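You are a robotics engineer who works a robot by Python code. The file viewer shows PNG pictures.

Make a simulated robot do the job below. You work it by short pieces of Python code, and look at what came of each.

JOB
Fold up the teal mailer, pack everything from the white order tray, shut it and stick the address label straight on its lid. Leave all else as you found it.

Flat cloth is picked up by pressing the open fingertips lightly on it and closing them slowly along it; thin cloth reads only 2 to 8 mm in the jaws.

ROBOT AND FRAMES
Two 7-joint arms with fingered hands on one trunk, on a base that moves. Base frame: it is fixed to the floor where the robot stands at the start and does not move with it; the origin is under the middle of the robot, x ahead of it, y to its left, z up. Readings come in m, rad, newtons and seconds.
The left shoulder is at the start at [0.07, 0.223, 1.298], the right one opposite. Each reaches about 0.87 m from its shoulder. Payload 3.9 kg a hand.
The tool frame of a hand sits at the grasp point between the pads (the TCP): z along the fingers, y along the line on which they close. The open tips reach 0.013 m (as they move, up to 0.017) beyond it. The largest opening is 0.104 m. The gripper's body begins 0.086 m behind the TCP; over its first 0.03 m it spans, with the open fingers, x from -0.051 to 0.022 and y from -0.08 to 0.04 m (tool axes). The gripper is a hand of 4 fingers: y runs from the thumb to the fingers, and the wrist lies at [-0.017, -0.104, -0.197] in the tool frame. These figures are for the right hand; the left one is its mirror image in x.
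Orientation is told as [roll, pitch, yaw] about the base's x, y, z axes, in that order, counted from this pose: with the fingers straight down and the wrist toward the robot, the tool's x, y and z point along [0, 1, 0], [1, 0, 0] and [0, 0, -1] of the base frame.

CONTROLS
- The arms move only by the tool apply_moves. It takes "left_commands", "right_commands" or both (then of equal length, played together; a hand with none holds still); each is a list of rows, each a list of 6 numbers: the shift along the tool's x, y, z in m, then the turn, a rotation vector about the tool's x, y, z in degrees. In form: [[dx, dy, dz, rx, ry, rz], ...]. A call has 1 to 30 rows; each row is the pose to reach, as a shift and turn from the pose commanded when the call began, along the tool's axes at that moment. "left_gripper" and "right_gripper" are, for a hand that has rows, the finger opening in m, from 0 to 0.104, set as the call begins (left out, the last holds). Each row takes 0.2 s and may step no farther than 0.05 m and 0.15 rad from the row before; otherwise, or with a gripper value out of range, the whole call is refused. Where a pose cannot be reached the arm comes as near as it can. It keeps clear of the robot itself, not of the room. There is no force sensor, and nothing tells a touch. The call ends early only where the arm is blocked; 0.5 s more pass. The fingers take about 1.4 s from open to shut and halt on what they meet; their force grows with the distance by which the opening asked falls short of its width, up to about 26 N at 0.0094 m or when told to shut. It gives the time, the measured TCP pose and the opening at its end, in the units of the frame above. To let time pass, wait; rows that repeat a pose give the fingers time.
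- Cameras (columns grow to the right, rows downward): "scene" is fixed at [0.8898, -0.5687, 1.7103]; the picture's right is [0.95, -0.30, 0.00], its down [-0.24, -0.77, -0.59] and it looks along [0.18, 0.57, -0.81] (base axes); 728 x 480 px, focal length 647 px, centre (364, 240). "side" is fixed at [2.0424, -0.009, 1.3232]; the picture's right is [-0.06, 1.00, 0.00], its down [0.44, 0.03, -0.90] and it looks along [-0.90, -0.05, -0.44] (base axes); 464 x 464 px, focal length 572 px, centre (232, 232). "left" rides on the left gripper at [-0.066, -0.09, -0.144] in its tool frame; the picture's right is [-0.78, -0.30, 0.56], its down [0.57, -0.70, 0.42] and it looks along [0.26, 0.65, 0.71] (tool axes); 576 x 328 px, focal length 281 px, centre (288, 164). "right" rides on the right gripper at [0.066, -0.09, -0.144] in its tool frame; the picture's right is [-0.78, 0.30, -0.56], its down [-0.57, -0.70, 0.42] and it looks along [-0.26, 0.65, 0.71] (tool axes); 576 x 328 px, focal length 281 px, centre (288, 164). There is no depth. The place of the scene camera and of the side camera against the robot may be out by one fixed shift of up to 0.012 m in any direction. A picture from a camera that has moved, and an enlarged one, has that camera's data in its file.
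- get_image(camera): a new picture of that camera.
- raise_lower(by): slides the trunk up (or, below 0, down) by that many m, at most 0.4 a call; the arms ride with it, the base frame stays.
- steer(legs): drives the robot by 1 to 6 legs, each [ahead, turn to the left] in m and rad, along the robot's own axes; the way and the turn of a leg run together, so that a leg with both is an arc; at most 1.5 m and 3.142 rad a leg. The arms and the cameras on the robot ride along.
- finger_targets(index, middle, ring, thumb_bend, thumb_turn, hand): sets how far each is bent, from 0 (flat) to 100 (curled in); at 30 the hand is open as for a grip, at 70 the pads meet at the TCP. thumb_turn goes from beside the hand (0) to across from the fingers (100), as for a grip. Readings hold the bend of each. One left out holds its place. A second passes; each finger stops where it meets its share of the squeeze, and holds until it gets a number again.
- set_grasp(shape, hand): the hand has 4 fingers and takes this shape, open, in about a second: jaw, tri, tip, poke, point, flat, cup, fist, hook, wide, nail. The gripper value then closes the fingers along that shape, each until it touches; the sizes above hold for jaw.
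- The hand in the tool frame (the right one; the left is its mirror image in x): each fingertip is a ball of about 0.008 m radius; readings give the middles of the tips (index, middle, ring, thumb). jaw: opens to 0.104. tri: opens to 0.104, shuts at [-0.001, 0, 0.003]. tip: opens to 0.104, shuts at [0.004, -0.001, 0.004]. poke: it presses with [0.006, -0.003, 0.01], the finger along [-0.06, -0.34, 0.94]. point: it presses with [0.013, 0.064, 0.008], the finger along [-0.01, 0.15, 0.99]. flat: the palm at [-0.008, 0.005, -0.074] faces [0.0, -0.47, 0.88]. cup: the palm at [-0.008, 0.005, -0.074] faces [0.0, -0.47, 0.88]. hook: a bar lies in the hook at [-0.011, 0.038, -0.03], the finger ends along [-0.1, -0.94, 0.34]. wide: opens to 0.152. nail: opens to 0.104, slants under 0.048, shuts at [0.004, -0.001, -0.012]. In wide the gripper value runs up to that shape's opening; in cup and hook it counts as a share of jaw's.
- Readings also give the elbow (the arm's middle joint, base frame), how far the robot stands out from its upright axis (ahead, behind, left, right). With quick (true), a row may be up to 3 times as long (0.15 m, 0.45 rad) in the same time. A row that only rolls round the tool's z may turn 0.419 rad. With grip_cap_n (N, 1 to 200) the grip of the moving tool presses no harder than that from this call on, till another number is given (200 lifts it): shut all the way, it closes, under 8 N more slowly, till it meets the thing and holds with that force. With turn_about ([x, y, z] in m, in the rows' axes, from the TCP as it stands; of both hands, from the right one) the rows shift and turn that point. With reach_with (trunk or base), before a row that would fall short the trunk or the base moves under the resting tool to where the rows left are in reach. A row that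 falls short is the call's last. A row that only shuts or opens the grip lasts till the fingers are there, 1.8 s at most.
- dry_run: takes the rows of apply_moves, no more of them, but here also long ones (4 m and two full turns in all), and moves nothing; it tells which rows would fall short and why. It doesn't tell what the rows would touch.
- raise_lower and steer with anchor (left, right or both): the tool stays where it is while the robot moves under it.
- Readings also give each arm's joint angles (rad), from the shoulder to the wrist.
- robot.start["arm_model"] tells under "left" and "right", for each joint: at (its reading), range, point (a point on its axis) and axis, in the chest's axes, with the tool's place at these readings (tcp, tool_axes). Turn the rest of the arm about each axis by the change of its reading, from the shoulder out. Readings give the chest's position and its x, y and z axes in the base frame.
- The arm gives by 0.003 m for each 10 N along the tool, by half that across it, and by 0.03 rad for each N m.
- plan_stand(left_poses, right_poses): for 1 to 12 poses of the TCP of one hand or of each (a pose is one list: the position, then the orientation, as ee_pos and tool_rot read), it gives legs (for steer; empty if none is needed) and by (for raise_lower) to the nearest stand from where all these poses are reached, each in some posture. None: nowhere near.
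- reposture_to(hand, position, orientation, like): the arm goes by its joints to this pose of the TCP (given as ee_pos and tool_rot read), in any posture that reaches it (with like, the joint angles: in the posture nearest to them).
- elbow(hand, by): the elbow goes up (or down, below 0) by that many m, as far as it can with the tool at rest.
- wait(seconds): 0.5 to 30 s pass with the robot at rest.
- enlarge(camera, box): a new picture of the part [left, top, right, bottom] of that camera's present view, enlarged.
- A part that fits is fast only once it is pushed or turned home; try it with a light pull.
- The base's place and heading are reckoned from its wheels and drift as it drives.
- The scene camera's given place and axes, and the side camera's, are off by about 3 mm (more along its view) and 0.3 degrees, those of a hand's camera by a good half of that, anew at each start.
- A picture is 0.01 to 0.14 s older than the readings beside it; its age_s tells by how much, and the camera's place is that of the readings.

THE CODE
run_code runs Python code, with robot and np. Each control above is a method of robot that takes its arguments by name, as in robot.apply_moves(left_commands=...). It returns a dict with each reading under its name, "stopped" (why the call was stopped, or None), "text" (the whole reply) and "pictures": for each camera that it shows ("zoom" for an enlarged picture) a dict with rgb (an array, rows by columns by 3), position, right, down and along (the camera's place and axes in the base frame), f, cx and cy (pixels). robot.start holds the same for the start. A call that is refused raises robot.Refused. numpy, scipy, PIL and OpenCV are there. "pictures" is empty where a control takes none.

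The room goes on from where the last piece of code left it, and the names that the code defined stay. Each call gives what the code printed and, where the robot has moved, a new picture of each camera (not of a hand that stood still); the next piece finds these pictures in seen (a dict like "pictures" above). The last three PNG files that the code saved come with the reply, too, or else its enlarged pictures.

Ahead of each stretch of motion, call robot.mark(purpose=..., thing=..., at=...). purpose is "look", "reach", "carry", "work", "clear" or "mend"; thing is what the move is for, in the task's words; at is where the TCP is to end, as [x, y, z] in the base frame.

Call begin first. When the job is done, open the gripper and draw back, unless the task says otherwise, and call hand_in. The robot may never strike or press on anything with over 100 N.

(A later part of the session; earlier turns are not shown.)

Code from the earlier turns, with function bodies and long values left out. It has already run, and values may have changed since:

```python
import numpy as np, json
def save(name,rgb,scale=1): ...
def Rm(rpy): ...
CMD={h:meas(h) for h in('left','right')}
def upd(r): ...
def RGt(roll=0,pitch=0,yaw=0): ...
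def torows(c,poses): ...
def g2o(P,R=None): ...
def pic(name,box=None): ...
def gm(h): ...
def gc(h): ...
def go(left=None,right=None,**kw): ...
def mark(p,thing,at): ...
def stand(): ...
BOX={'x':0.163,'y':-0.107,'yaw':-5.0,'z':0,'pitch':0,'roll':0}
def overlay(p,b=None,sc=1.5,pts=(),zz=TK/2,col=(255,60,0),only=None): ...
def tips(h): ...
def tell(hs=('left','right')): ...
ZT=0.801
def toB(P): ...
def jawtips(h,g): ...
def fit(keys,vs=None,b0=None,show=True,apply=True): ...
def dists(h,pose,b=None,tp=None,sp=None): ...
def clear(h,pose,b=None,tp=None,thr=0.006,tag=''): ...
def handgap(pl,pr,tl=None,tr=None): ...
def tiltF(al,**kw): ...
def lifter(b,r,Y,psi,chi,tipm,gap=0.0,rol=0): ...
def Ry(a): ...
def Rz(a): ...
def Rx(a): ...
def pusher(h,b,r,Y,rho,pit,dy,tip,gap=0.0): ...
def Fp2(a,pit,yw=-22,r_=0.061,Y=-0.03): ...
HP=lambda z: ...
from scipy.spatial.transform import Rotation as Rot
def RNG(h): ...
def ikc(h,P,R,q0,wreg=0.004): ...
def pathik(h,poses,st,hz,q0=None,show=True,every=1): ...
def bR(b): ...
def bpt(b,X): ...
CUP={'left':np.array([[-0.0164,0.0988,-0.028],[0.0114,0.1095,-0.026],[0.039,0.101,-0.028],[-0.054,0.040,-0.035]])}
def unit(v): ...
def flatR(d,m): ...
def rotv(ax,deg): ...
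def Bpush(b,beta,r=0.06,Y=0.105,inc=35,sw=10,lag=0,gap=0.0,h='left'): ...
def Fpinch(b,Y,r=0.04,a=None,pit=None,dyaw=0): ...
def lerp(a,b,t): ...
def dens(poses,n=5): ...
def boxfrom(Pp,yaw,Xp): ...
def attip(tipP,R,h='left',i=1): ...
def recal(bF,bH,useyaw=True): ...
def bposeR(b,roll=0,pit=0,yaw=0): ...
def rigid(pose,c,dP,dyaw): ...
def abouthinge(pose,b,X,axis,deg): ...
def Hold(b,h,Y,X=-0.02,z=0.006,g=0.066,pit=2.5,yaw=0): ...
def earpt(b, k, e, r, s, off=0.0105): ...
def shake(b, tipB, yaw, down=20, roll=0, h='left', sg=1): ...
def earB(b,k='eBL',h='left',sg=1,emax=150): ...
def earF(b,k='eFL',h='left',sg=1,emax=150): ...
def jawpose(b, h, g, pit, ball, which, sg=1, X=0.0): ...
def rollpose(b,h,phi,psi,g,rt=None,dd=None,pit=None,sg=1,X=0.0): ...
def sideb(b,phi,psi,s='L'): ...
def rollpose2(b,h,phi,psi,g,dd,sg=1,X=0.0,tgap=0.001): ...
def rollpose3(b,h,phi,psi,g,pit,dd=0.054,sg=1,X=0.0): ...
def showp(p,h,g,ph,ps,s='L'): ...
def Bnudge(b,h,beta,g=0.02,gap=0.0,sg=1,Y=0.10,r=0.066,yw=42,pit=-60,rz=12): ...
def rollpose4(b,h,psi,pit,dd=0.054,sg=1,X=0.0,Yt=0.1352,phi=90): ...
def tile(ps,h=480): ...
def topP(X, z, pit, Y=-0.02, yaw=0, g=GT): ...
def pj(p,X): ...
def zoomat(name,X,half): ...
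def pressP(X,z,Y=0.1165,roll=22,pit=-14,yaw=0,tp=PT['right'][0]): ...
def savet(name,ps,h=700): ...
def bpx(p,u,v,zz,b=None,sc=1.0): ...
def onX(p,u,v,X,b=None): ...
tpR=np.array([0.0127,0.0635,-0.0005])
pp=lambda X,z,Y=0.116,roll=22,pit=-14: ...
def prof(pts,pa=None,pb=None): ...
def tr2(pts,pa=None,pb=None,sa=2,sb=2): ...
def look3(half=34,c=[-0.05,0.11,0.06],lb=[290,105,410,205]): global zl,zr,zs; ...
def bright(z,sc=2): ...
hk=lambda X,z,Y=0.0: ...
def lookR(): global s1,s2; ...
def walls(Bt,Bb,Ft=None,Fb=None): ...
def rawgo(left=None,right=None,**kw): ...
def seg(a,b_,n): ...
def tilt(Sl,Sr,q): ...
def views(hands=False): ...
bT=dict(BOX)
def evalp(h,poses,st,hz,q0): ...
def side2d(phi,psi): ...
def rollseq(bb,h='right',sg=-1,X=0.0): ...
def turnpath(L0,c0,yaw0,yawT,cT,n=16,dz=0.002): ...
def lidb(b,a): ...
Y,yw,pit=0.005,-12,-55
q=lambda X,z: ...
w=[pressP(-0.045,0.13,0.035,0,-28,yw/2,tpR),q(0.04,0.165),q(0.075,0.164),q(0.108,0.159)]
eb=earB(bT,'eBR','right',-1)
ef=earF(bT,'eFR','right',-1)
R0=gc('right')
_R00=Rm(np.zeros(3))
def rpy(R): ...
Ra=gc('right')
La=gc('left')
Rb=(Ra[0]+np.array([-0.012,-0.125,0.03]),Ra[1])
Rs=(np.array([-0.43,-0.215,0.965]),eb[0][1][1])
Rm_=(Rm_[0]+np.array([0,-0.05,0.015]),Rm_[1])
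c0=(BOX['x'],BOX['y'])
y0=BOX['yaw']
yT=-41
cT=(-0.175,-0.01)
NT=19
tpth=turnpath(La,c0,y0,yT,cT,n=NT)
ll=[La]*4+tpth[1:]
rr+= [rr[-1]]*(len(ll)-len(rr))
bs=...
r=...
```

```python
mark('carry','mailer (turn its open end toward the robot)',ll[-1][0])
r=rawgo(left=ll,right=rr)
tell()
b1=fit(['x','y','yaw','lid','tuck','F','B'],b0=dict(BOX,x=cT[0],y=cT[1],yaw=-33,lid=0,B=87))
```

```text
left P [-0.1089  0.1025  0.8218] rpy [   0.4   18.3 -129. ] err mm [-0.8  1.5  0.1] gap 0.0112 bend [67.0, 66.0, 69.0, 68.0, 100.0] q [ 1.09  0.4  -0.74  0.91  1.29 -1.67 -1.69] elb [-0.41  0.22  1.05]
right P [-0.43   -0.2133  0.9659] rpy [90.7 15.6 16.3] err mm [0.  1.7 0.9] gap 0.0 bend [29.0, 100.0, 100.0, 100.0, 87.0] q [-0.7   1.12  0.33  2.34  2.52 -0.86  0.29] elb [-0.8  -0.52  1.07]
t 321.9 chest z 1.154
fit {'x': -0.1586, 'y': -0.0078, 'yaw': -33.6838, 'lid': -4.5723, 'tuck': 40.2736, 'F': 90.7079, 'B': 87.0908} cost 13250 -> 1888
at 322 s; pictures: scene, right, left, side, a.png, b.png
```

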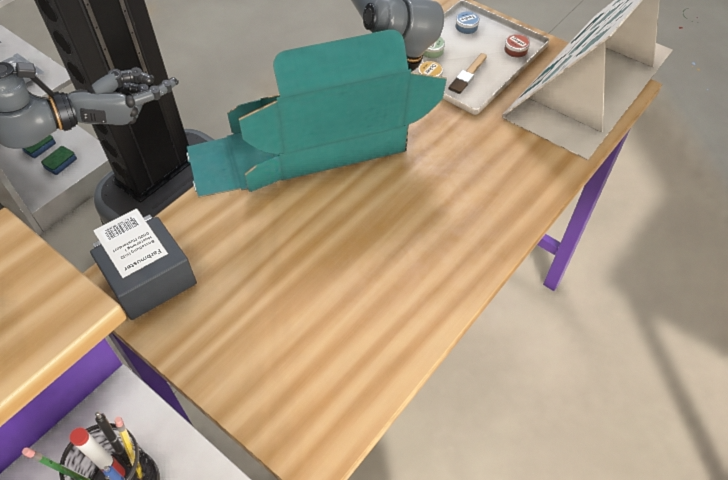

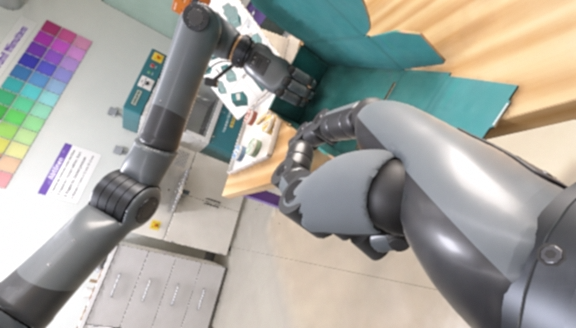

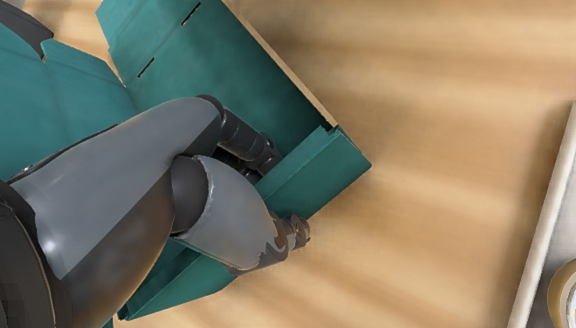

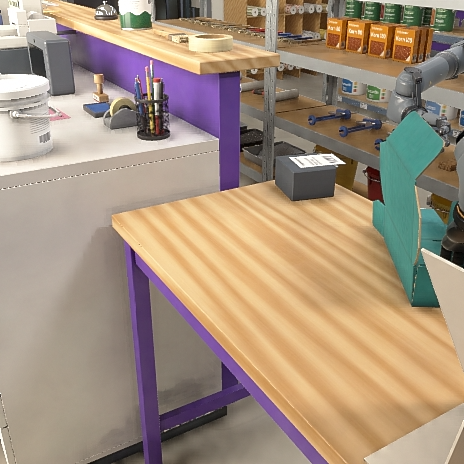

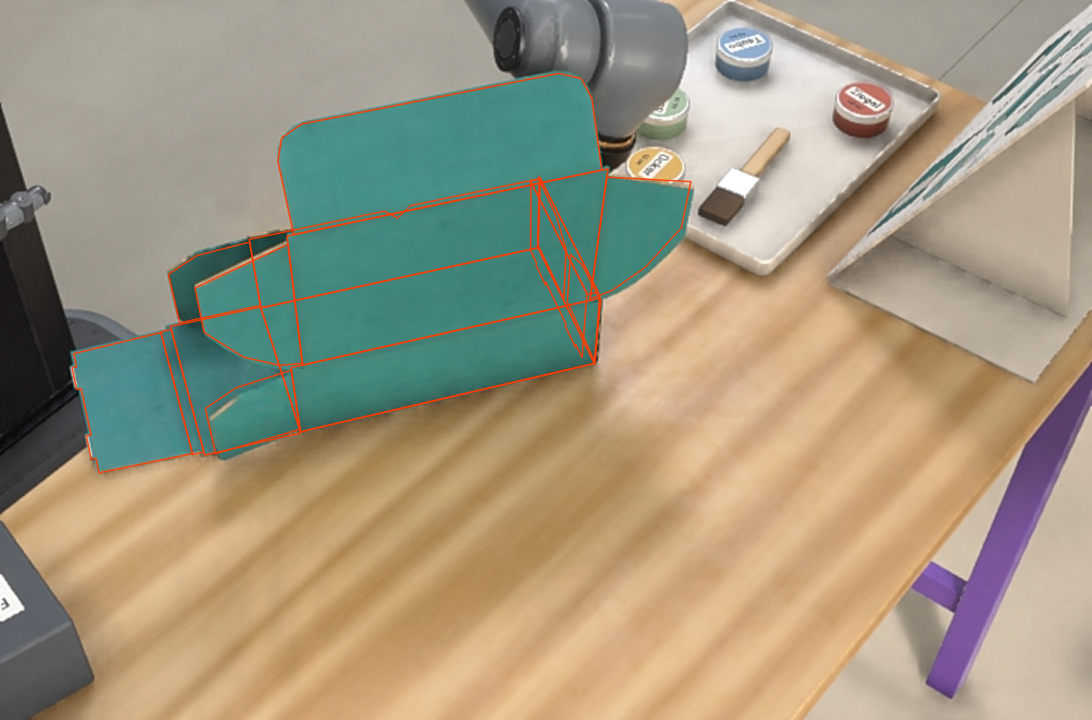

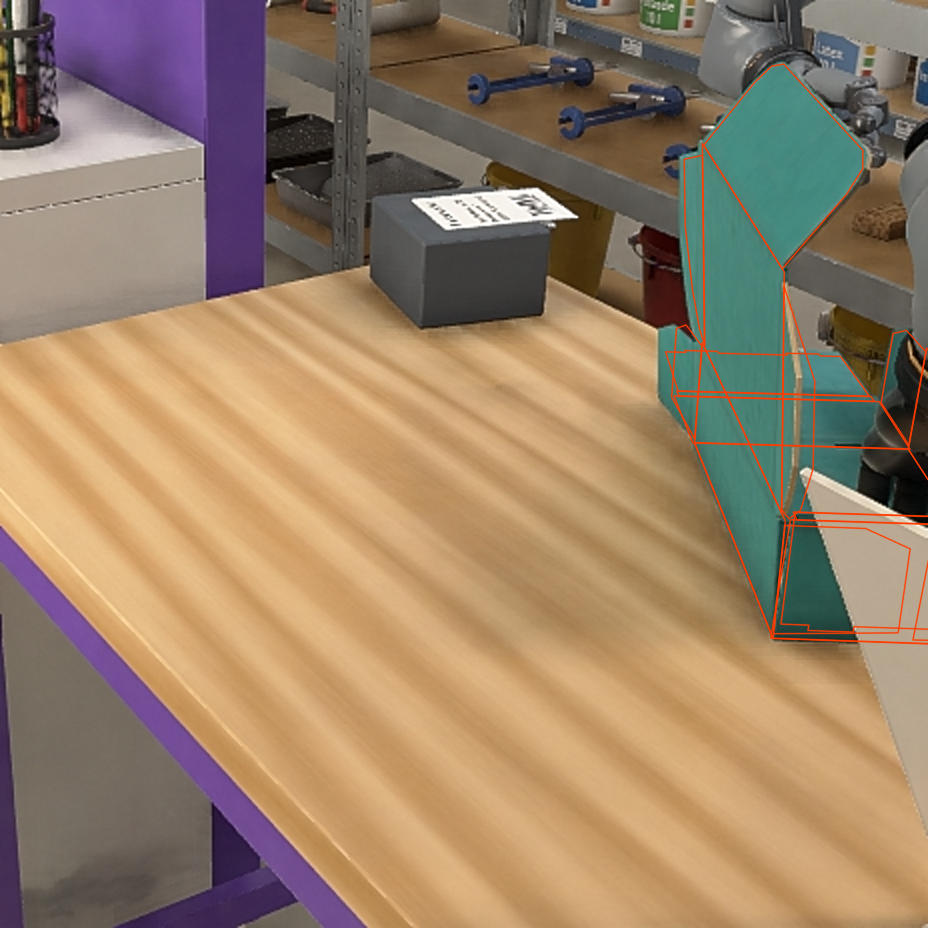

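```python
b1=fit(['eBR','eFR','dL','dR','B','lid'],show=False)
for xT in (-0.143,-0.128):
    bb=dict(bT,x=xT,eFR=78,eBR=78)
    print('x',xT)
    for key,p,g in rollseq(bb):
        ph,ps=(0,0) if key=='under' else key
        print(key,np.round(p[0],3),round(g,3),end=' '); clear('right',p,sideb(bb,ph,ps,'R'),tp=jawtips('right',g),thr=0.012)
```

```text
fit {'eBR': -10.3426, 'eFR': 0.1671, 'dL': -7.9237, 'dR': -3.8709, 'B': 87.067, 'lid': -4.5723} cost 1893 -> 1145
x -0.143
under [-0.39  -0.066  0.73 ] 0.058  right iR/mid1:7 iR/mid2:7 iR/ring1:12 iR/ring2:12
(0, 0) [-0.389 -0.066  0.756] 0.058  right iR/idx1:0 iR/idx2:-9 iR/idx3:-8 iR/idxT:1 iR/mid1:3 iR/mid2:-8 iR/mid3:-8 iR/midT:0 iR/ring1:1 iR/ring2:-9 iR/ring3:-9 iR/ringT:0
(12, 10) [-0.387 -0.066  0.79 ] 0.058  right iR/idx1:8 iR/idx2:-1 iR/idx3:-1 iR/idxT:2 iR/mid1:6 iR/mid2:-6 iR/mid3:-6 iR/midT:1 iR/ring1:7 iR/ring2:-2 iR/ring3:-2 iR/ringT:3
(24, 21) [-0.376 -0.062  0.823] 0.058  right iR/idx2:6 iR/idx3:5 iR/idxT:3 iR/mid2:1 iR/mid3:1 iR/midT:2 iR/ring2:6 iR/ring3:6 iR/ringT:5
(36, 32) [-0.356 -0.057  0.851] 0.058  right iR/idx3:8 iR/idxT:3 iR/mid2:8 iR/mid3:5 iR/midT:2 iR/ring3:10 iR/ringT:6
(48, 44) [-0.328 -0.049  0.871] 0.058  right iR/idx3:9 iR/idxT:3 iR/mid3:8 iR/midT:2 iR/ringT:6
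(80, 13) [-0.287 -0.039  0.895] 0.07  right eFR/thT:10 eBR/thT:10 oR/thT:7 iR/idx3:11 iR/idxT:4 iR/mid3:9 iR/midT:3 iR/ringT:7
(90, 55) [-0.252 -0.029  0.892] 0.07  right eFR/thT:9 eBR/thT:9 oR/thT:6 iR/idx3:9 iR/idxT:1 iR/mid3:8 iR/midT:1 iR/ring3:12 iR/ringT:5
(90, 92) [-0.242 -0.027  0.869] 0.07  right eFR/thT:8 eBR/thT:8 oR/thT:6 iR/idx3:6 iR/idxT:-2 iR/mid3:6 iR/midT:-2 iR/ring3:9 iR/ringT:2
(90, 112) [-0.242 -0.027  0.861] 0.062  right eFR/thT:10 eBR/thT:10 oR/thT:8 iR/idx3:5 iR/idxT:-3 iR/mid3:5 iR/midT:-3 iR/ring3:7 iR/ringT:0
(90, 132) [-0.244 -0.027  0.852] 0.051  right eFR/thT:9 eBR/thT:9 oR/thT:7 iR/idx2:12 iR/idx3:4 iR/idxT:-4 iR/mid3:4 iR/midT:-3 iR/ring3:6 iR/ringT:-1
(90, 150) [-0.249 -0.028  0.843] 0.04  right eFR/thT:9 eBR/thT:9 oR/th3:11 oR/thT:7 iR/idx2:11 iR/idx3:3 iR/idxT:-4 iR/mid2:12 iR/mid3:4 iR/midT:-4 iR/ring3:5 iR/ringT:-2
(90, 166) [-0.255 -0.03   0.836] 0.028  right eFR/th2:11 eFR/th3:11 eFR/thT:9 eBR/th2:11 eBR/th3:11 eBR/thT:9 oR/th1:11 oR/th2:9 oR/th3:9 oR/thT:7 sR/th1:12 sR/th2:11 iR/idx2:10 iR/idx3:3 iR/idxT:-4 iR/mid2:12 iR/mid3:4 iR/midT:-4 iR/ring2:12 iR/ring3:4 iR/ringT:-2
x -0.128
under [-0.375 -0.066  0.73 ] 0.058  right iR/mid1:7 iR/mid2:7 iR/ring1:12 iR/ring2:12
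(0, 0) [-0.374 -0.066  0.756] 0.058  right iR/idx1:0 iR/idx2:-9 iR/idx3:-8 iR/idxT:1 iR/mid1:3 iR/mid2:-8 iR/mid3:-8 iR/midT:0 iR/ring1:1 iR/ring2:-9 iR/ring3:-9 iR/ringT:0
(12, 10) [-0.372 -0.066  0.79 ] 0.058  right iR/idx1:8 iR/idx2:-1 iR/idx3:-1 iR/idxT:2 iR/mid1:6 iR/mid2:-6 iR/mid3:-6 iR/midT:1 iR/ring1:7 iR/ring2:-2 iR/ring3:-2 iR/ringT:3
(24, 21) [-0.361 -0.062  0.823] 0.058  right iR/idx2:6 iR/idx3:5 iR/idxT:3 iR/mid2:1 iR/mid3:1 iR/midT:2 iR/ring2:6 iR/ring3:6 iR/ringT:5
(36, 32) [-0.341 -0.057  0.851] 0.058  right iR/idx3:8 iR/idxT:3 iR/mid2:8 iR/mid3:5 iR/midT:2 iR/ring3:10 iR/ringT:6
(48, 44) [-0.313 -0.049  0.871] 0.058  right iR/idx3:9 iR/idxT:3 iR/mid3:8 iR/midT:2 iR/ringT:6
(80, 13) [-0.272 -0.039  0.895] 0.07  right eFR/thT:10 eBR/thT:10 oR/thT:7 iR/idx3:11 iR/idxT:4 iR/mid3:9 iR/midT:3 iR/ringT:7
(90, 55) [-0.237 -0.029  0.892] 0.07  right eFR/thT:9 eBR/thT:9 oR/thT:6 iR/idx3:9 iR/idxT:1 iR/mid3:8 iR/midT:1 iR/ring3:12 iR/ringT:5
(90, 92) [-0.227 -0.027  0.869] 0.07  right eFR/thT:8 eBR/thT:8 oR/thT:6 iR/idx3:6 iR/idxT:-2 iR/mid3:6 iR/midT:-2 iR/ring3:9 iR/ringT:2
(90, 112) [-0.227 -0.027  0.861] 0.062  right eFR/thT:10 eBR/thT:10 oR/thT:8 iR/idx3:5 iR/idxT:-3 iR/mid3:5 iR/midT:-3 iR/ring3:7 iR/ringT:0
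(90, 132) [-0.229 -0.027  0.852] 0.051  right eFR/thT:9 eBR/thT:9 oR/thT:7 iR/idx2:12 iR/idx3:4 iR/idxT:-4 iR/mid3:4 iR/midT:-3 iR/ring3:6 iR/ringT:-1
(90, 150) [-0.234 -0.028  0.843] 0.04  right eFR/thT:9 eBR/thT:9 oR/th3:11 oR/thT:7 iR/idx2:11 iR/idx3:3 iR/idxT:-4 iR/mid2:12 iR/mid3:4 iR/midT:-4 iR/ring3:5 iR/ringT:-2
(90, 166) [-0.24  -0.03   0.836] 0.028  right eFR/th2:11 eFR/th3:11 eFR/thT:9 eBR/th2:11 eBR/th3:11 eBR/thT:9 oR/th1:11 oR/th2:9 oR/th3:9 oR/thT:7 sR/th1:12 sR/th2:11 iR/idx2:10 iR/idx3:3 iR/idxT:-4 iR/mid2:12 iR/mid3:4 iR/midT:-4 iR/ring2:12 iR/ring3:4 iR/ringT:-2
at 322 s; pictures: 789_zoom.png, 790_zoom.png
```

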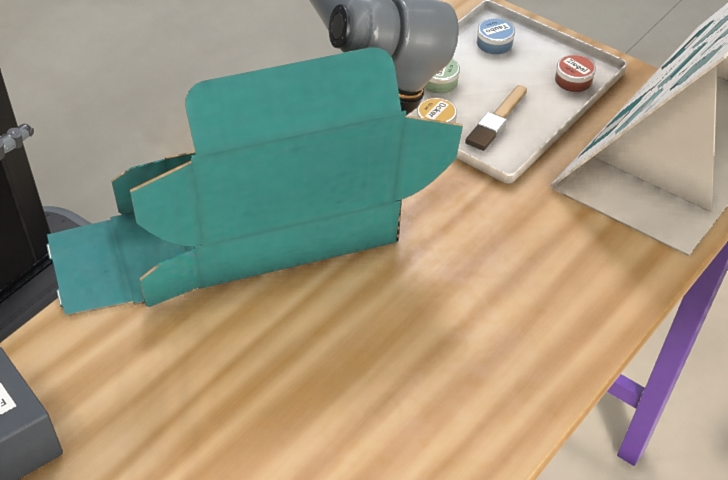

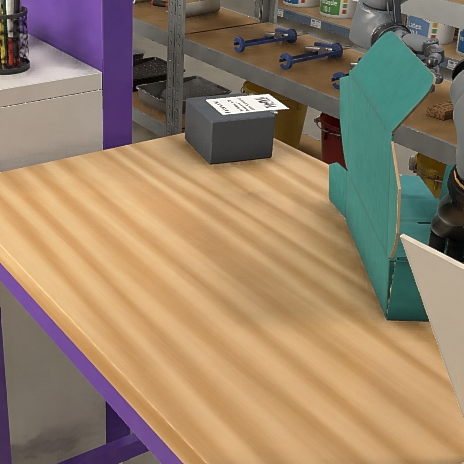

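```python
La=gc('left'); print(np.round(toB(La[0]),4)); print(np.round([toB(t) for t in tips('left')],4))
z0=pic('left',[240,95,400,215])
Lu=(La[0]+np.array([0,0,0.006]),La[1])
mark('clear','mailer L wall',Lu[0])
r=rawgo(left=seg(La,Lu,3),left_gripper=0.036)
tell(['left'])
z1=pic('left',[240,95,400,215])
savet('a.png',[z0,z1],700)
```

```text
[-0.0183  0.1185  0.0207]
[[-0.0297  0.107   0.0132]
 [-0.0098  0.1062  0.013 ]
 [ 0.0091  0.1069  0.0186]
 [-0.0187  0.1272  0.0209]]
left P [-0.1065  0.1015  0.8268] rpy [   0.2   18.8 -129.2] err mm [ 1.6  0.5 -0.9] gap 0.034 bend [54.0, 57.0, 58.0, 60.0, 100.0] q [ 1.09  0.4  -0.74  0.92  1.29 -1.68 -1.68] elb [-0.41  0.22  1.06]
t 323.0 chest z 1.154
at 323 s; pictures: scene, left, side, a.png
```

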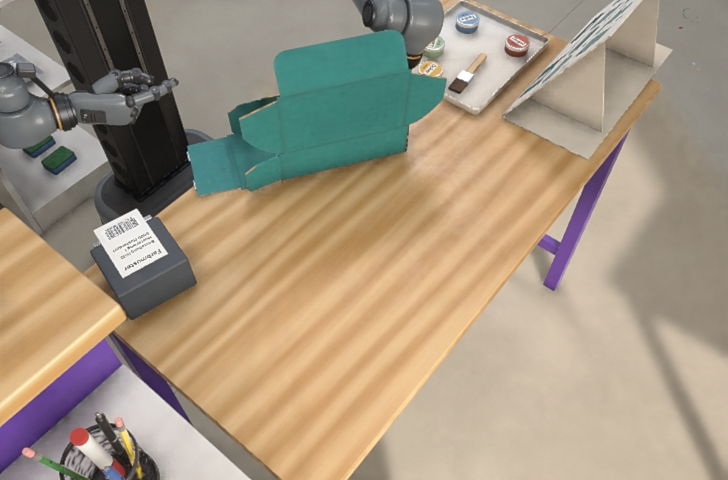

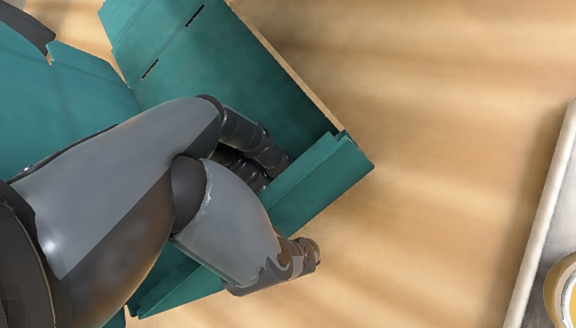

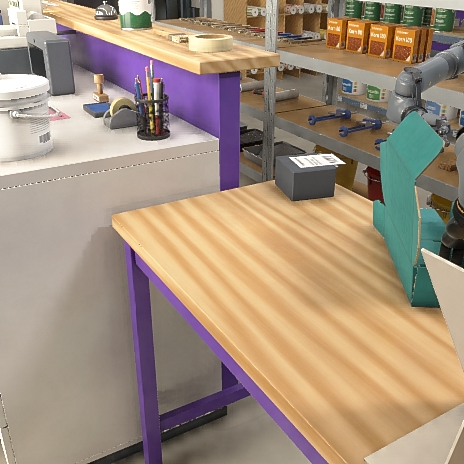

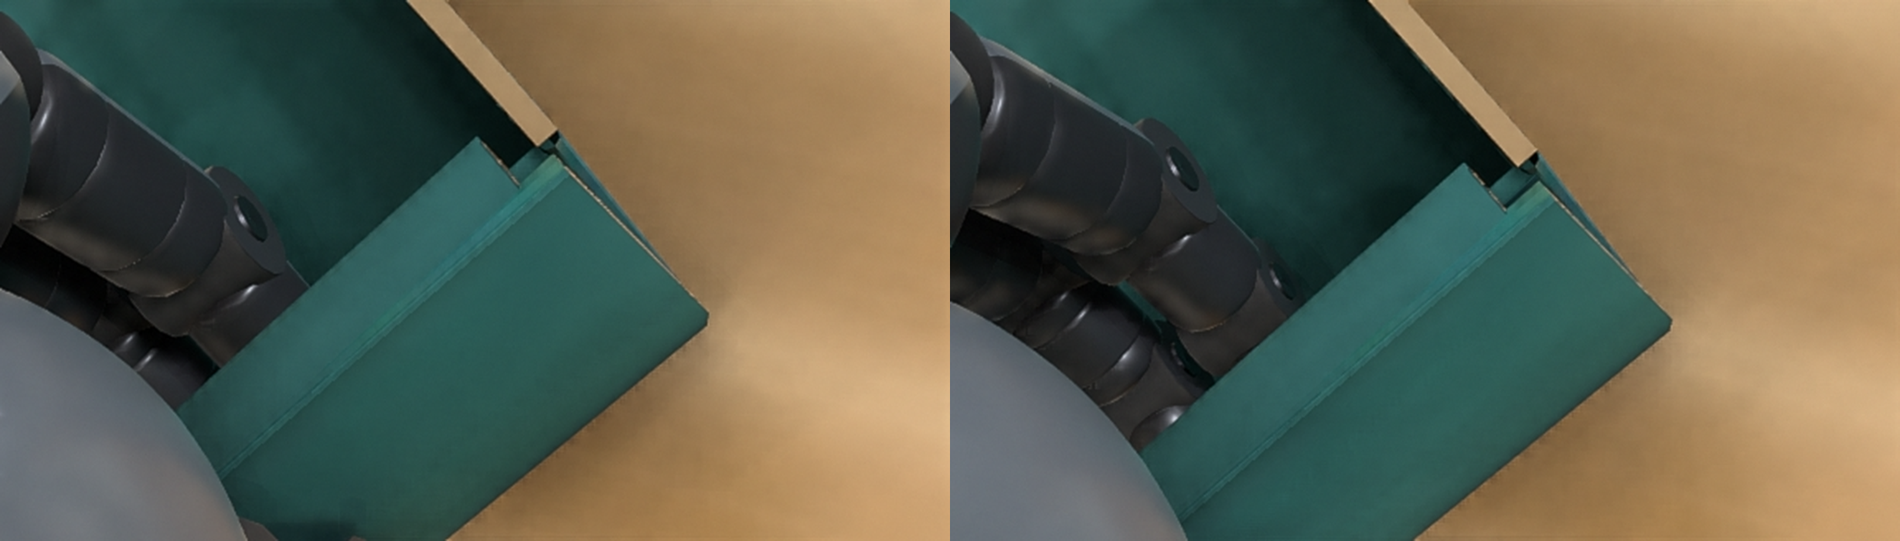

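```python
b=dict(BOX,F=88)
La=gc('left'); Lup=(La[0]+np.array([0,0,0.06]),La[1])
Fp=Fpinch(b,0.007,r=0.035); Fa=(Fp[0]+np.array([0,0,0.068]),Fp[1])
mid=lerp(Lup,Fa,0.25); mid=(np.r_[mid[0][:2],ZT+0.112],mid[1])
mid2=lerp(Lup,Fa,0.7); mid2=(np.r_[mid2[0][:2],ZT+0.118],mid2[1])
w=[(Lup[0]+np.array([0,0,0.017]),Lup[1]),mid,mid2,Fa,Fp]
for p in dens([La,Lup]+w,2): clear('left',p,b,tp=jawtips('left',0.036),thr=0.010)
print(evalp('left',dens([Lup]+w,3),stand(),1.214,None))
bT.update(x=-0.12,y=0.0,yaw=-75,F=88,B=87,lid=-4.6,eBR=-10,dL=-8,dR=-4,tuck=40)
bb=dict(bT,eFR=78,eBR=78)
print([round(float(dists('right',p,bb,jawtips('right',g))[1]['table'].min()),3) for k,p,g in rollseq(bb)])
```

```text
left base/idx3:8 base/idxT:4 base/mid2:9 base/mid3:6 base/midT:3 base/ringT:7 oL/th1:8 oL/th2:10 sL/th1:9 iL/idxT:7 iL/midT:9 table/idxT:7 table/mid3:9 table/midT:6
 left iL/idxT:7 iL/midT:9
 left sL/idxT:9 iL/idxT:7 iL/midT:9
 left sL/idxT:9 iL/idxT:8
 left 
 left 
 left 
 left 
 left 
 left 
 left 
 left 
 left 
(np.float64(0.0), np.float64(0.36), np.float64(0.96))
[0.071, 0.07, 0.073, 0.067, 0.048, 0.033, 0.033, 0.047, 0.034, 0.037, 0.036, 0.028, 0.019]
at 323 s; pictures: none, as the robot has not moved
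```

```python
mark('reach','mailer front wall',Fp[0])
r=upd(robot.raise_lower(by=0.06))
for h in ('left','right'):
    P,R=CMD[h]; CMD[h]=(P+np.array([0,0,0.06]),R)
tell()
print(np.round(gc('left')[0]-Lup[0],4))
if not r.get('stopped') and np.linalg.norm(gm('left')[0]-Lup[0])<0.006:
    r=go(left=w[:-1],step=0.035,rstep=0.13)
    tell(['left'])
    bF=fit(['x','y','yaw'],b0=b,show=False)
    pl=pic('left'); save('a.png',overlay(pl,bF,sc=2.5))
```

```text
left P [-0.1054  0.1023  0.8859] rpy [   0.2   18.8 -129.2] err mm [ 2.7  1.3 -1.8] gap 0.0352 bend [56.0, 56.0, 56.0, 57.0, 100.0] q [ 1.1   0.41 -0.76  0.92  1.3  -1.67 -1.68] elb [-0.41  0.23  1.12]
right P [-0.428  -0.2128  1.0246] rpy [90.6 15.6 16.3] err mm [ 2.   2.2 -0.4] gap 0.0 bend [29.0, 100.0, 100.0, 100.0, 87.0] q [-0.7   1.12  0.32  2.34  2.52 -0.86  0.29] elb [-0.8  -0.52  1.13]
t 324.3 chest z 1.2123
[ 0.  0. -0.]
left P [-0.2137  0.0406  0.9071] rpy [ -0.2  12.1 -33.7] err mm [2.2 1.7 1.6] gap 0.0352 bend [56.0, 56.0, 56.0, 57.0, 100.0] q [ 0.54  0.5  -0.61  1.89  0.64 -1.54  0.3 ] elb [-0.52  0.29  1.01]
t 327.6 chest z 1.2123
fit {'x': -0.159, 'y': -0.0079, 'yaw': -33.7232} cost 1351 -> 1321
at 328 s; pictures: scene, right, left, side, a.png
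```

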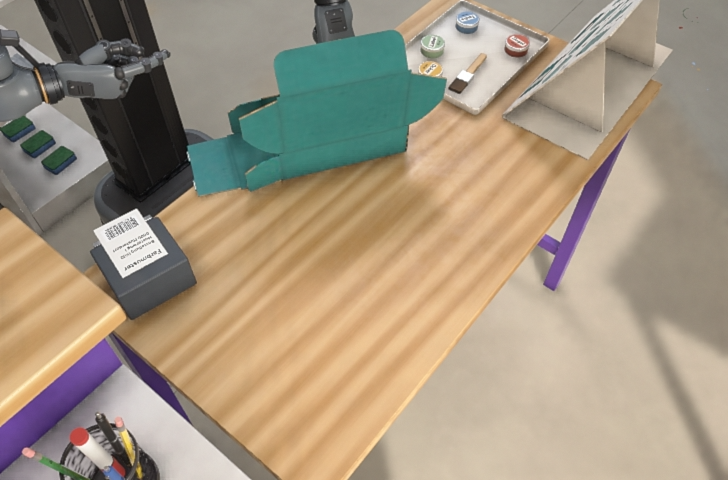

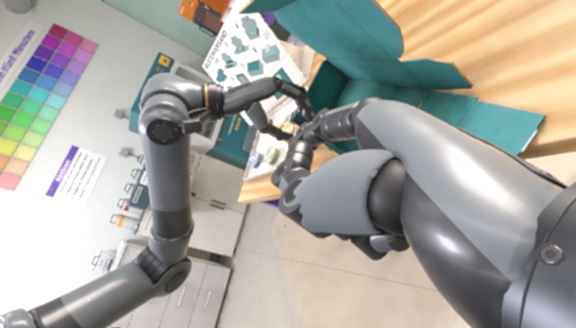

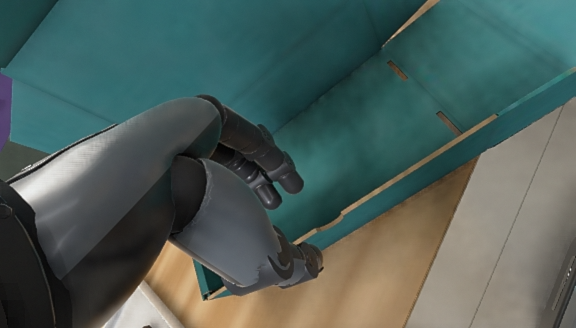

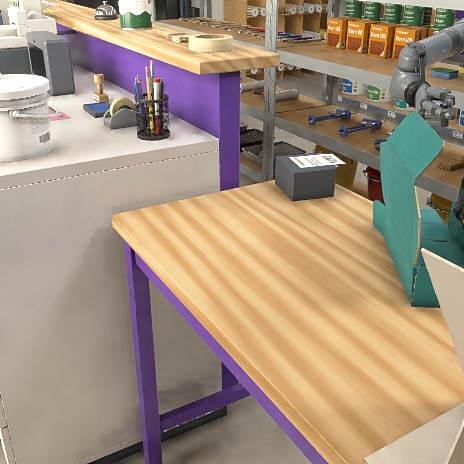

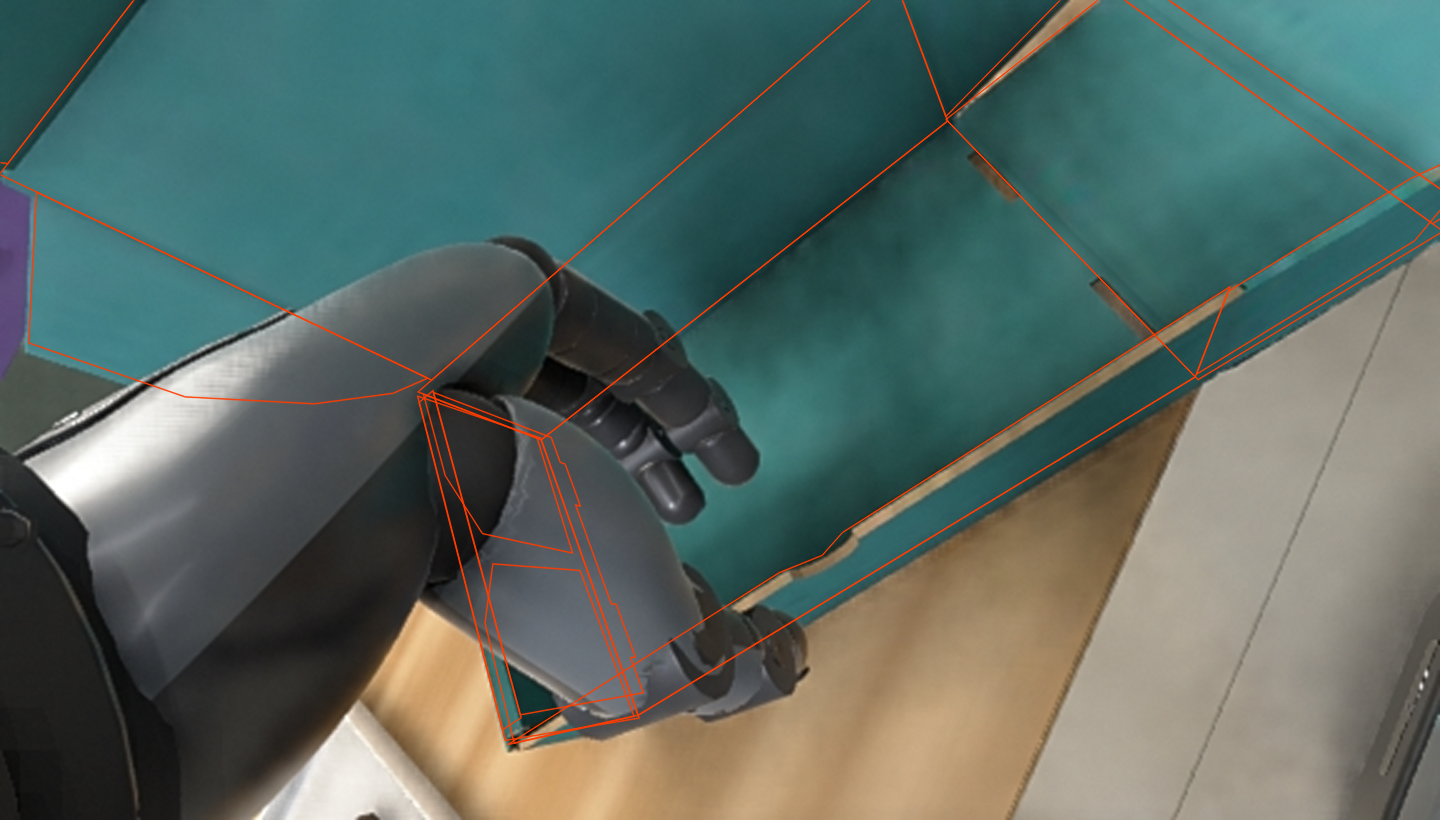

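```python
b=dict(BOX,F=87)
Fp=Fpinch(b,0.007,r=0.035)
r=rawgo(left=seg(gc('left'),Fp,3))
r=rawgo(left=[Fp],left_gripper=0.0)
tell(['left'])
c0=(b['x'],b['y'])
pb=np.array([-0.0741,0.007,0.036]); tgt=bpt(bT,pb); tgt[2]=Fp[0][2]+0.001
Ft=(tgt,RGt(0,b['F']-75.5,-82))
mark('carry','mailer (turn its open end toward the robot)',tgt)
r=rawgo(left=seg(Fp,Ft,8))
tell(['left'])
b1=fit(['x','y','yaw','lid','B','eBR'],b0=dict(b,x=-0.12,y=0,yaw=-75))
```

```text
left P [-0.2166  0.0389  0.8374] rpy [ -0.2  11.5 -34. ] err mm [ 0.1 -0.2 -0.1] gap 0.0002 bend [70.0, 70.0, 70.0, 71.0, 100.0] q [ 0.45  0.48 -0.68  1.81  0.56 -1.37  0.27] elb [-0.54  0.29  0.99]
t 330.3 chest z 1.213
left P [-0.1308  0.0739  0.8387] rpy [  0.2  11.1 -82.2] err mm [1.6 0.6 0.2] gap 0.0005 bend [70.0, 71.0, 72.0, 70.0, 100.0] q [ 0.83  0.48 -0.67  1.23  1.19 -1.36 -0.85] elb [-0.45  0.27  1.06]
t 332.5 chest z 1.213
fit {'x': -0.114, 'y': 0.0028, 'yaw': -72.9027, 'lid': -3.4155, 'B': 86.5451, 'eBR': -13.252} cost 4953 -> 1351
at 332 s; pictures: scene, left, side, a.png, b.png
```

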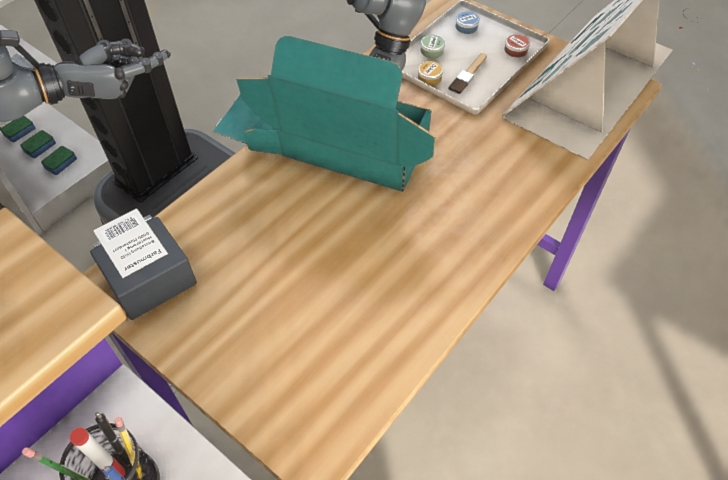

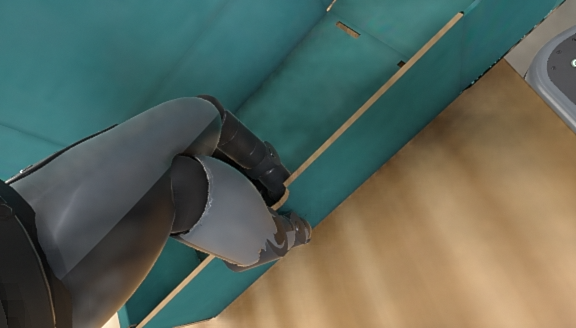

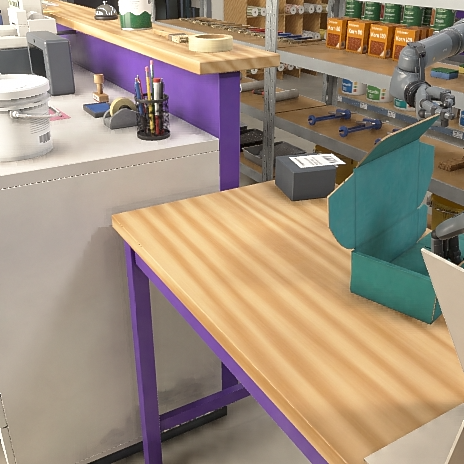

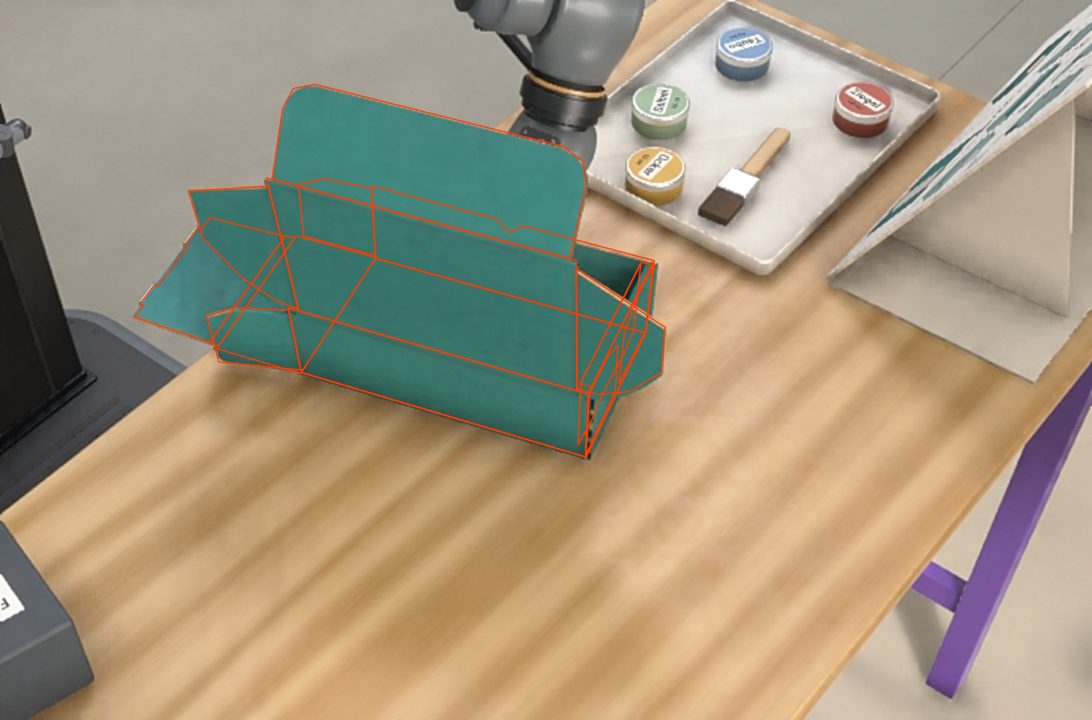

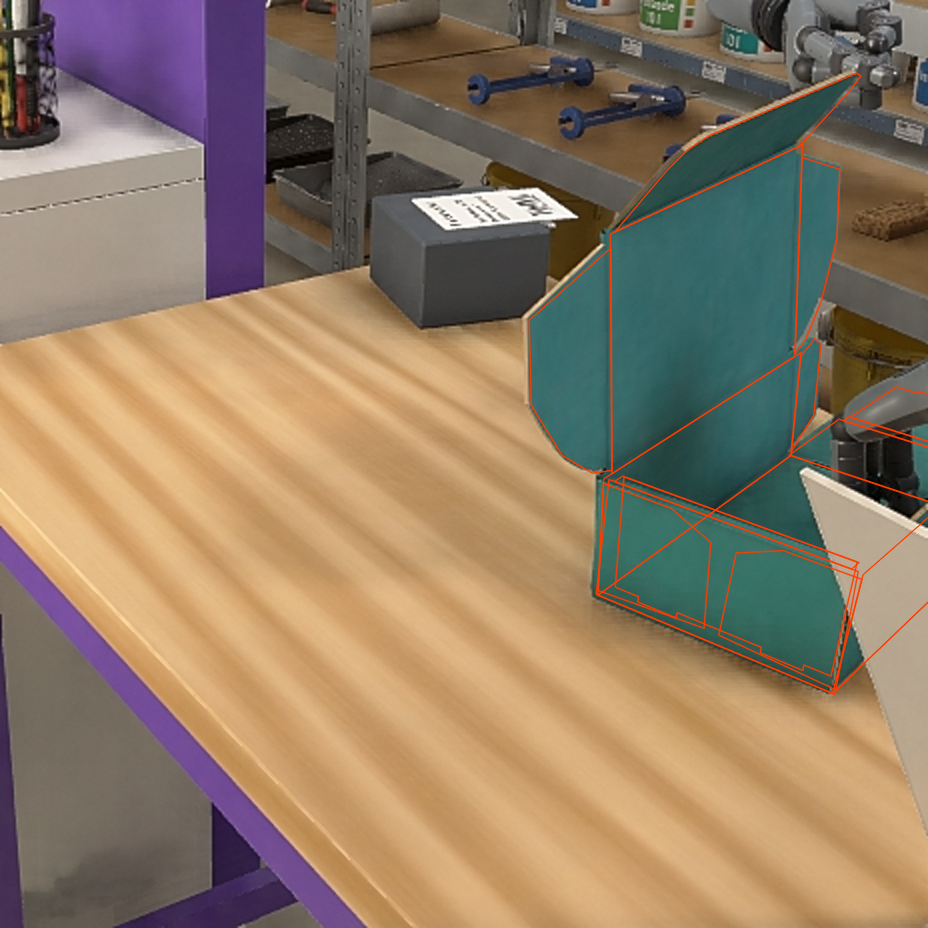

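```python
bF=dict(BOX)
bH=fit(['x','y','yaw','F'],vs=[pic('left')],b0=bF,show=False,apply=False)
b=dict(BOX,F=87)
Lh=Hold(b,'left',Y=0.018,X=-0.024,z=0.0045,g=0.066)
print('hold',np.round(Lh[0],4),np.round(toB(Lh[0]),4)); clear('left',Lh,b,tp=jawtips('left',0.066),thr=0.01)
tL=jawtips('left',0.066)
eb=earB(b,'eBR','right',-1); ef=earF(b,'eFR','right',-1)
for e,p in eb: print('B',e,np.round(toB(p[0]+p[1]@CUP['right'][1]),3),handgap(Lh,p,tL,CUP['right']),end=' '); clear('right',p,dict(b,eBR=max(e,-13) if e>-11 else -13),tp=CUP['right'],thr=0.008)
for e,p in ef: print('F',e,np.round(toB(p[0]+p[1]@CUP['right'][1]),3),handgap(Lh,p,tL,CUP['right']),end=' '); clear('right',p,dict(b,eBR=78,eFR=e),tp=CUP['right'],thr=0.008)
```

```text
fit {'x': -0.119, 'y': 0.0017, 'yaw': -72.791, 'F': 94.8192} cost 3525 -> 3250
hold [-0.1264  0.0668  0.8113] [-0.0648  0.007   0.0103]
 left base/idx2:8 base/idx3:1 base/idxT:-6 base/mid2:5 base/mid3:-1 base/midT:-7 base/ring2:10 base/ring3:4 base/ringT:-3 table/idx3:4 table/idxT:-3 table/mid2:8 table/mid3:2 table/midT:-4 table/ring3:7 table/ringT:0 table/thT:2
B -11 [ 0.102 -0.166  0.046] (0.18, 'idx1', 'midT')  right eBR/midT:7 eBR/ringT:7
B 0 [ 0.086 -0.17   0.047] (0.175, 'idx1', 'midT')  right eBR/idxT:5 eBR/mid3:7 eBR/midT:1 eBR/ringT:4
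B 15 [ 0.072 -0.172  0.048] (0.169, 'idx1', 'midT')  right eBR/idxT:4 eBR/mid3:7 eBR/midT:1 eBR/ringT:7
B 30 [ 0.059 -0.169  0.048] (0.161, 'idx1', 'midT')  right eBR/idxT:3 eBR/mid3:7 eBR/midT:0
B 50 [ 0.044 -0.161  0.049] (0.148, 'idx1', 'midT')  right eBR/idxT:3 eBR/mid3:7 eBR/midT:0
B 70 [ 0.032 -0.147  0.05 ] (0.131, 'idx1', 'midT')  right eBR/idxT:3 eBR/mid3:7 eBR/midT:-0
B 90 [ 0.025 -0.131  0.05 ] (0.114, 'idx1', 'midT')  right eBR/idxT:4 eBR/mid3:6 eBR/midT:-0
B 110 [ 0.025 -0.113  0.05 ] (0.097, 'idx1', 'midT')  right eBR/idx3:8 eBR/idxT:4 eBR/mid3:4 eBR/midT:-0
B 130 [ 0.03  -0.096  0.05 ] (0.083, 'idx1', 'midT')  right eBR/idx3:7 eBR/idxT:5 eBR/mid2:5 eBR/mid3:3 eBR/midT:0
B 150 [ 0.041 -0.082  0.049] (0.077, 'idx1', 'midT')  right eBR/idx2:7 eBR/idx3:6 eBR/idxT:5 eBR/mid2:2 eBR/mid3:1 eBR/midT:0
F 0 [-0.097 -0.168  0.046] (0.123, 'cam', 'idxT')  right eFR/mid1:6 eFR/mid2:-3 eFR/mid3:1 eFR/ring2:5 eFR/ring3:4 eFR/ringT:6
F 15 [-0.078 -0.171  0.047] (0.131, 'cam', 'idxT')  right eFR/mid2:-3 eFR/mid3:-2 eFR/midT:6 eFR/ring2:7 eFR/ring3:4 eFR/ringT:4
F 30 [-0.062 -0.169  0.048] (0.136, 'cam', 'idxT')  right eFR/mid2:-1 eFR/mid3:-1 eFR/midT:3 eFR/ring3:8 eFR/ringT:6
F 50 [-0.045 -0.16   0.049] (0.139, 'idx1', 'midT')  right eFR/mid2:2 eFR/mid3:2 eFR/midT:1
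F 70 [-0.033 -0.147  0.05 ] (0.124, 'idx1', 'midT')  right eFR/idxT:5 eFR/mid2:6 eFR/mid3:3 eFR/midT:-0
F 90 [-0.027 -0.131  0.05 ] (0.108, 'idx1', 'midT')  right eFR/idxT:2 eFR/mid3:5 eFR/midT:-0
F 110 [-0.026 -0.114  0.05 ] (0.091, 'idx1', 'midT')  right eFR/idx3:7 eFR/idxT:-1 eFR/mid3:6 eFR/midT:-0
F 130 [-0.031 -0.098  0.05 ] (0.075, 'idx1', 'midT')  right eFR/idx3:5 eFR/idxT:-3 eFR/mid3:7 eFR/midT:0
F 150 [-0.042 -0.084  0.049] (0.064, 'idx1', 'midT')  right eFR/idx3:2 eFR/idxT:-3 eFR/mid3:7 eFR/midT:0
at 332 s; pictures: none, as the robot has not moved
```

```python
def shiftB(p,d,b_=None): return (p[0]+bR(b_ or b)@np.array(d,float),p[1])
Ra=gc('right')
pre=shiftB(eb[0][1],[0.012,-0.05,0.03])
for p in dens([Ra,pre,eb[0][1]],3): print(np.round(toB(p[0]+p[1]@CUP['right'][1]),3),end=' '); clear('right',p,b,tp=CUP['right'],thr=0.02)
ebp=[p for e,p in eb]; efp=[p for e,p in ef]
# way from ear B to ear F
o1=shiftB(ebp[-1],[0.0,-0.05,0.004]); 
o2=lerp(ebp[-1],efp[0],0.45); tip=lambda p:toB(p[0]+p[1]@CUP['right'][1])
o2=shiftB(o2,np.array([-0.005,-0.205,0.06])-tip(o2))
o3=shiftB(efp[0],np.array([-0.085,-0.215,0.056])-tip(efp[0]))
o4=shiftB(efp[0],np.array([-0.112,-0.20,0.05])-tip(efp[0]))
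o5=shiftB(efp[0],[-0.012,0,0])
tr_=[o1,o2,o3,o4,o5,efp[0]]
for p in dens([ebp[-1]]+tr_,2): print(np.round(tip(p),3),end=' '); clear('right',p,dict(b,eBR=78),tp=CUP['right'],thr=0.012)
allp=[pre]+ebp+tr_+efp[1:]
o=pathik('right',dens([Ra]+allp,2),stand(),1.213,every=4)
r=robot.dry_run(right_commands=torows(CMD['right'],[g2o(*p) for p in allp])); print(r['text'][:500])
```

```text
[ 0.143 -0.264  0.184]  right 
[ 0.133 -0.248  0.148]  right 
[ 0.124 -0.232  0.112]  right 
[ 0.114 -0.216  0.076]  right 
[ 0.11  -0.199  0.066]  right eBR/midT:15
[ 0.106 -0.183  0.056]  right eBR/mid2:19 eBR/mid3:12 eBR/midT:6 eBR/ring3:19 eBR/ringT:12
[ 0.102 -0.166  0.046]  right eBR/idx3:16 eBR/idxT:10 eBR/mid2:18 eBR/mid3:12 eBR/midT:7 eBR/ring2:15 eBR/ring3:10 eBR/ringT:7 table/ring2:16 table/ring3:15 table/ringT:13
[ 0.041 -0.082  0.049]  right eBR/idx1:5 eBR/idx2:6 eBR/mid1:-11 eBR/mid2:-10 eBR/ring1:-3 eBR/ring2:-8 eBR/ring3:6
[ 0.041 -0.107  0.051]  right eBR/idx2:2 eBR/idx3:2 eBR/mid1:11 eBR/mid2:-9 eBR/mid3:-5 eBR/midT:12 eBR/ring2:-3 eBR/ring3:-8 eBR/ringT:-3
[ 0.041 -0.132  0.053]  right eBR/idx3:7 eBR/idxT:2 eBR/mid2:9 eBR/mid3:1 eBR/midT:-6 eBR/ringT:8
[ 0.019 -0.169  0.057]  right 
[-0.005 -0.205  0.06 ]  right 
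[-0.044 -0.21   0.058]  right 
[-0.085 -0.215  0.056]  right 
[-0.099 -0.208  0.053]  right 
[-0.112 -0.2    0.05 ]  right 
[-0.11  -0.184  0.048]  right 
[-0.109 -0.168  0.046]  right eFR/mid1:9 eFR/mid2:7
[-0.103 -0.168  0.046]  right eFR/mid1:7 eFR/mid2:2 eFR/mid3:8 eFR/ring2:9 eFR/ring3:9 eFR/ringT:12
[-0.097 -0.168  0.046]  right eFR/mid1:6 eFR/mid2:-3 eFR/mid3:2 eFR/ring2:5 eFR/ring3:4 eFR/ringT:6
r 0 [-0.43  -0.215  1.025] e 0.0000 q [-0.68  1.01  0.34  2.34  2.42 -0.93  0.36] mg 0.17(4) elb [-0.82 -0.5   1.1 ] wr [-0.48 -0.43  1.03]
r 4 [-0.348 -0.152  0.887] e 0.0000 q [-0.19  0.74 -0.19  1.91  2.09 -0.95  0.27] mg 0.60(4) elb [-0.72 -0.45  0.99] wr [-0.39 -0.37  0.9 ]
r 8 [-0.36  -0.11   0.894] e 0.0000 q [-0.28  0.75 -0.28  2.13  1.84 -0.68  0.51] mg 0.38(4) elb [-0.74 -0.45  1.  ] wr [-0.42 -0.32  0.92]
r 12 [-0.354 -0.063  0.9  ] e 0.0000 q [-0.31  0.68 -0.46  2.25  1.28 -0.48  0.96] mg 0.26(4) elb [-0.75 -0.43  0.98] wr [-0.45 -0.26  0.93]
r 16 [-0.327 -0.023  0.901] e 0.0000 q [-0.33  0.38 -0.54  2.2   0.8  -0.51  1.18] mg 0.31(4) elb [-0.77 -0.35  0.95] wr [-0.45 -0.21  0.93]
r 20 [-0.286 -0.004  0.9  ] e 0.0000 q [-0.33  0.13 -0.56  2.09  0.47 -0.5   1.31] mg 0.43(4) elb [-0.77 -0.28  0.93] wr [-0.43 -0.17  0.93]
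r 24 [-0.311 -0.016  0.904] e 0.0000 q [-0.48  0.11 -0.62  2.15  0.25 -0.42  1.44] mg 0.36(4) elb [-0.81 -0.27  0.95] wr [-0.47 -0.16  0.93]
r 28 [-0.45   0.054  0.88 ] e 0.0000 q [-0.48  0.41 -0.93  2.3   0.   -0.58  1.34] mg 0.21(4) elb [-0.82 -0.34  0.96] wr [-0.55 -0.13  0.97]
r 32 [-0.413  0.09   0.87 ] e 0.0000 q [-0.32  0.3  -0.95  2.15 -0.02 -0.61  1.43] mg 0.37(4) elb [-0.77 -0.32  0.94] wr [-0.51 -0.09  0.96]
r 36 [-0.406  0.06   0.871] e 0.0000 q [-0.29  0.42 -0.92  2.2   0.04 -0.58  1.47] mg 0.31(4) elb [-0.76 -0.35  0.95] wr [-0.5  -0.12  0.96]
r 40 [-0.386  0.032  0.873] e 0.0000 q [-0.22  0.53 -0.87  2.22  0.14 -0.56  1.52] mg 0.30(4) elb [-0.74 -0.38  0.96] wr [-0.48 -0.15  0.96]
r 44 [-0.353  0.023  0.874] e 0.0000 q [-0.12  0.57 -0.84  2.17  0.23 -0.55  1.54] mg 0.34(4) elb [-0.71 -0.39  0.96] wr [-0.45 -0.16  0.96]
r 48 [-0.322  0.037  0.874] e 0.0000 q [-0.01  0.51 -0.85  2.08  0.27 -0.57  1.55] mg 0.43(4) elb [-0.68 -0.38  0.95] wr [-0.42 -0.15  0.96]
r 50 [-0.313  0.051  0.873] e 0.0000 q [ 0.02  0.47 -0.85  2.04  0.26 -0.58  1.56] mg 0.48(4) elb [-0.67 -0.37  0.95] wr [-0.41 -0.13  0.96]
every row is in reach
right fingertips at the last pose, as now bent (base frame): [[1.137, 0.423, 0.869], [1.048, 0.445, 0.886], [1.034, 0.443, 0.871], [1.103, 0.435, 0.892]]
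at 332 s; pictures: scene, side
```

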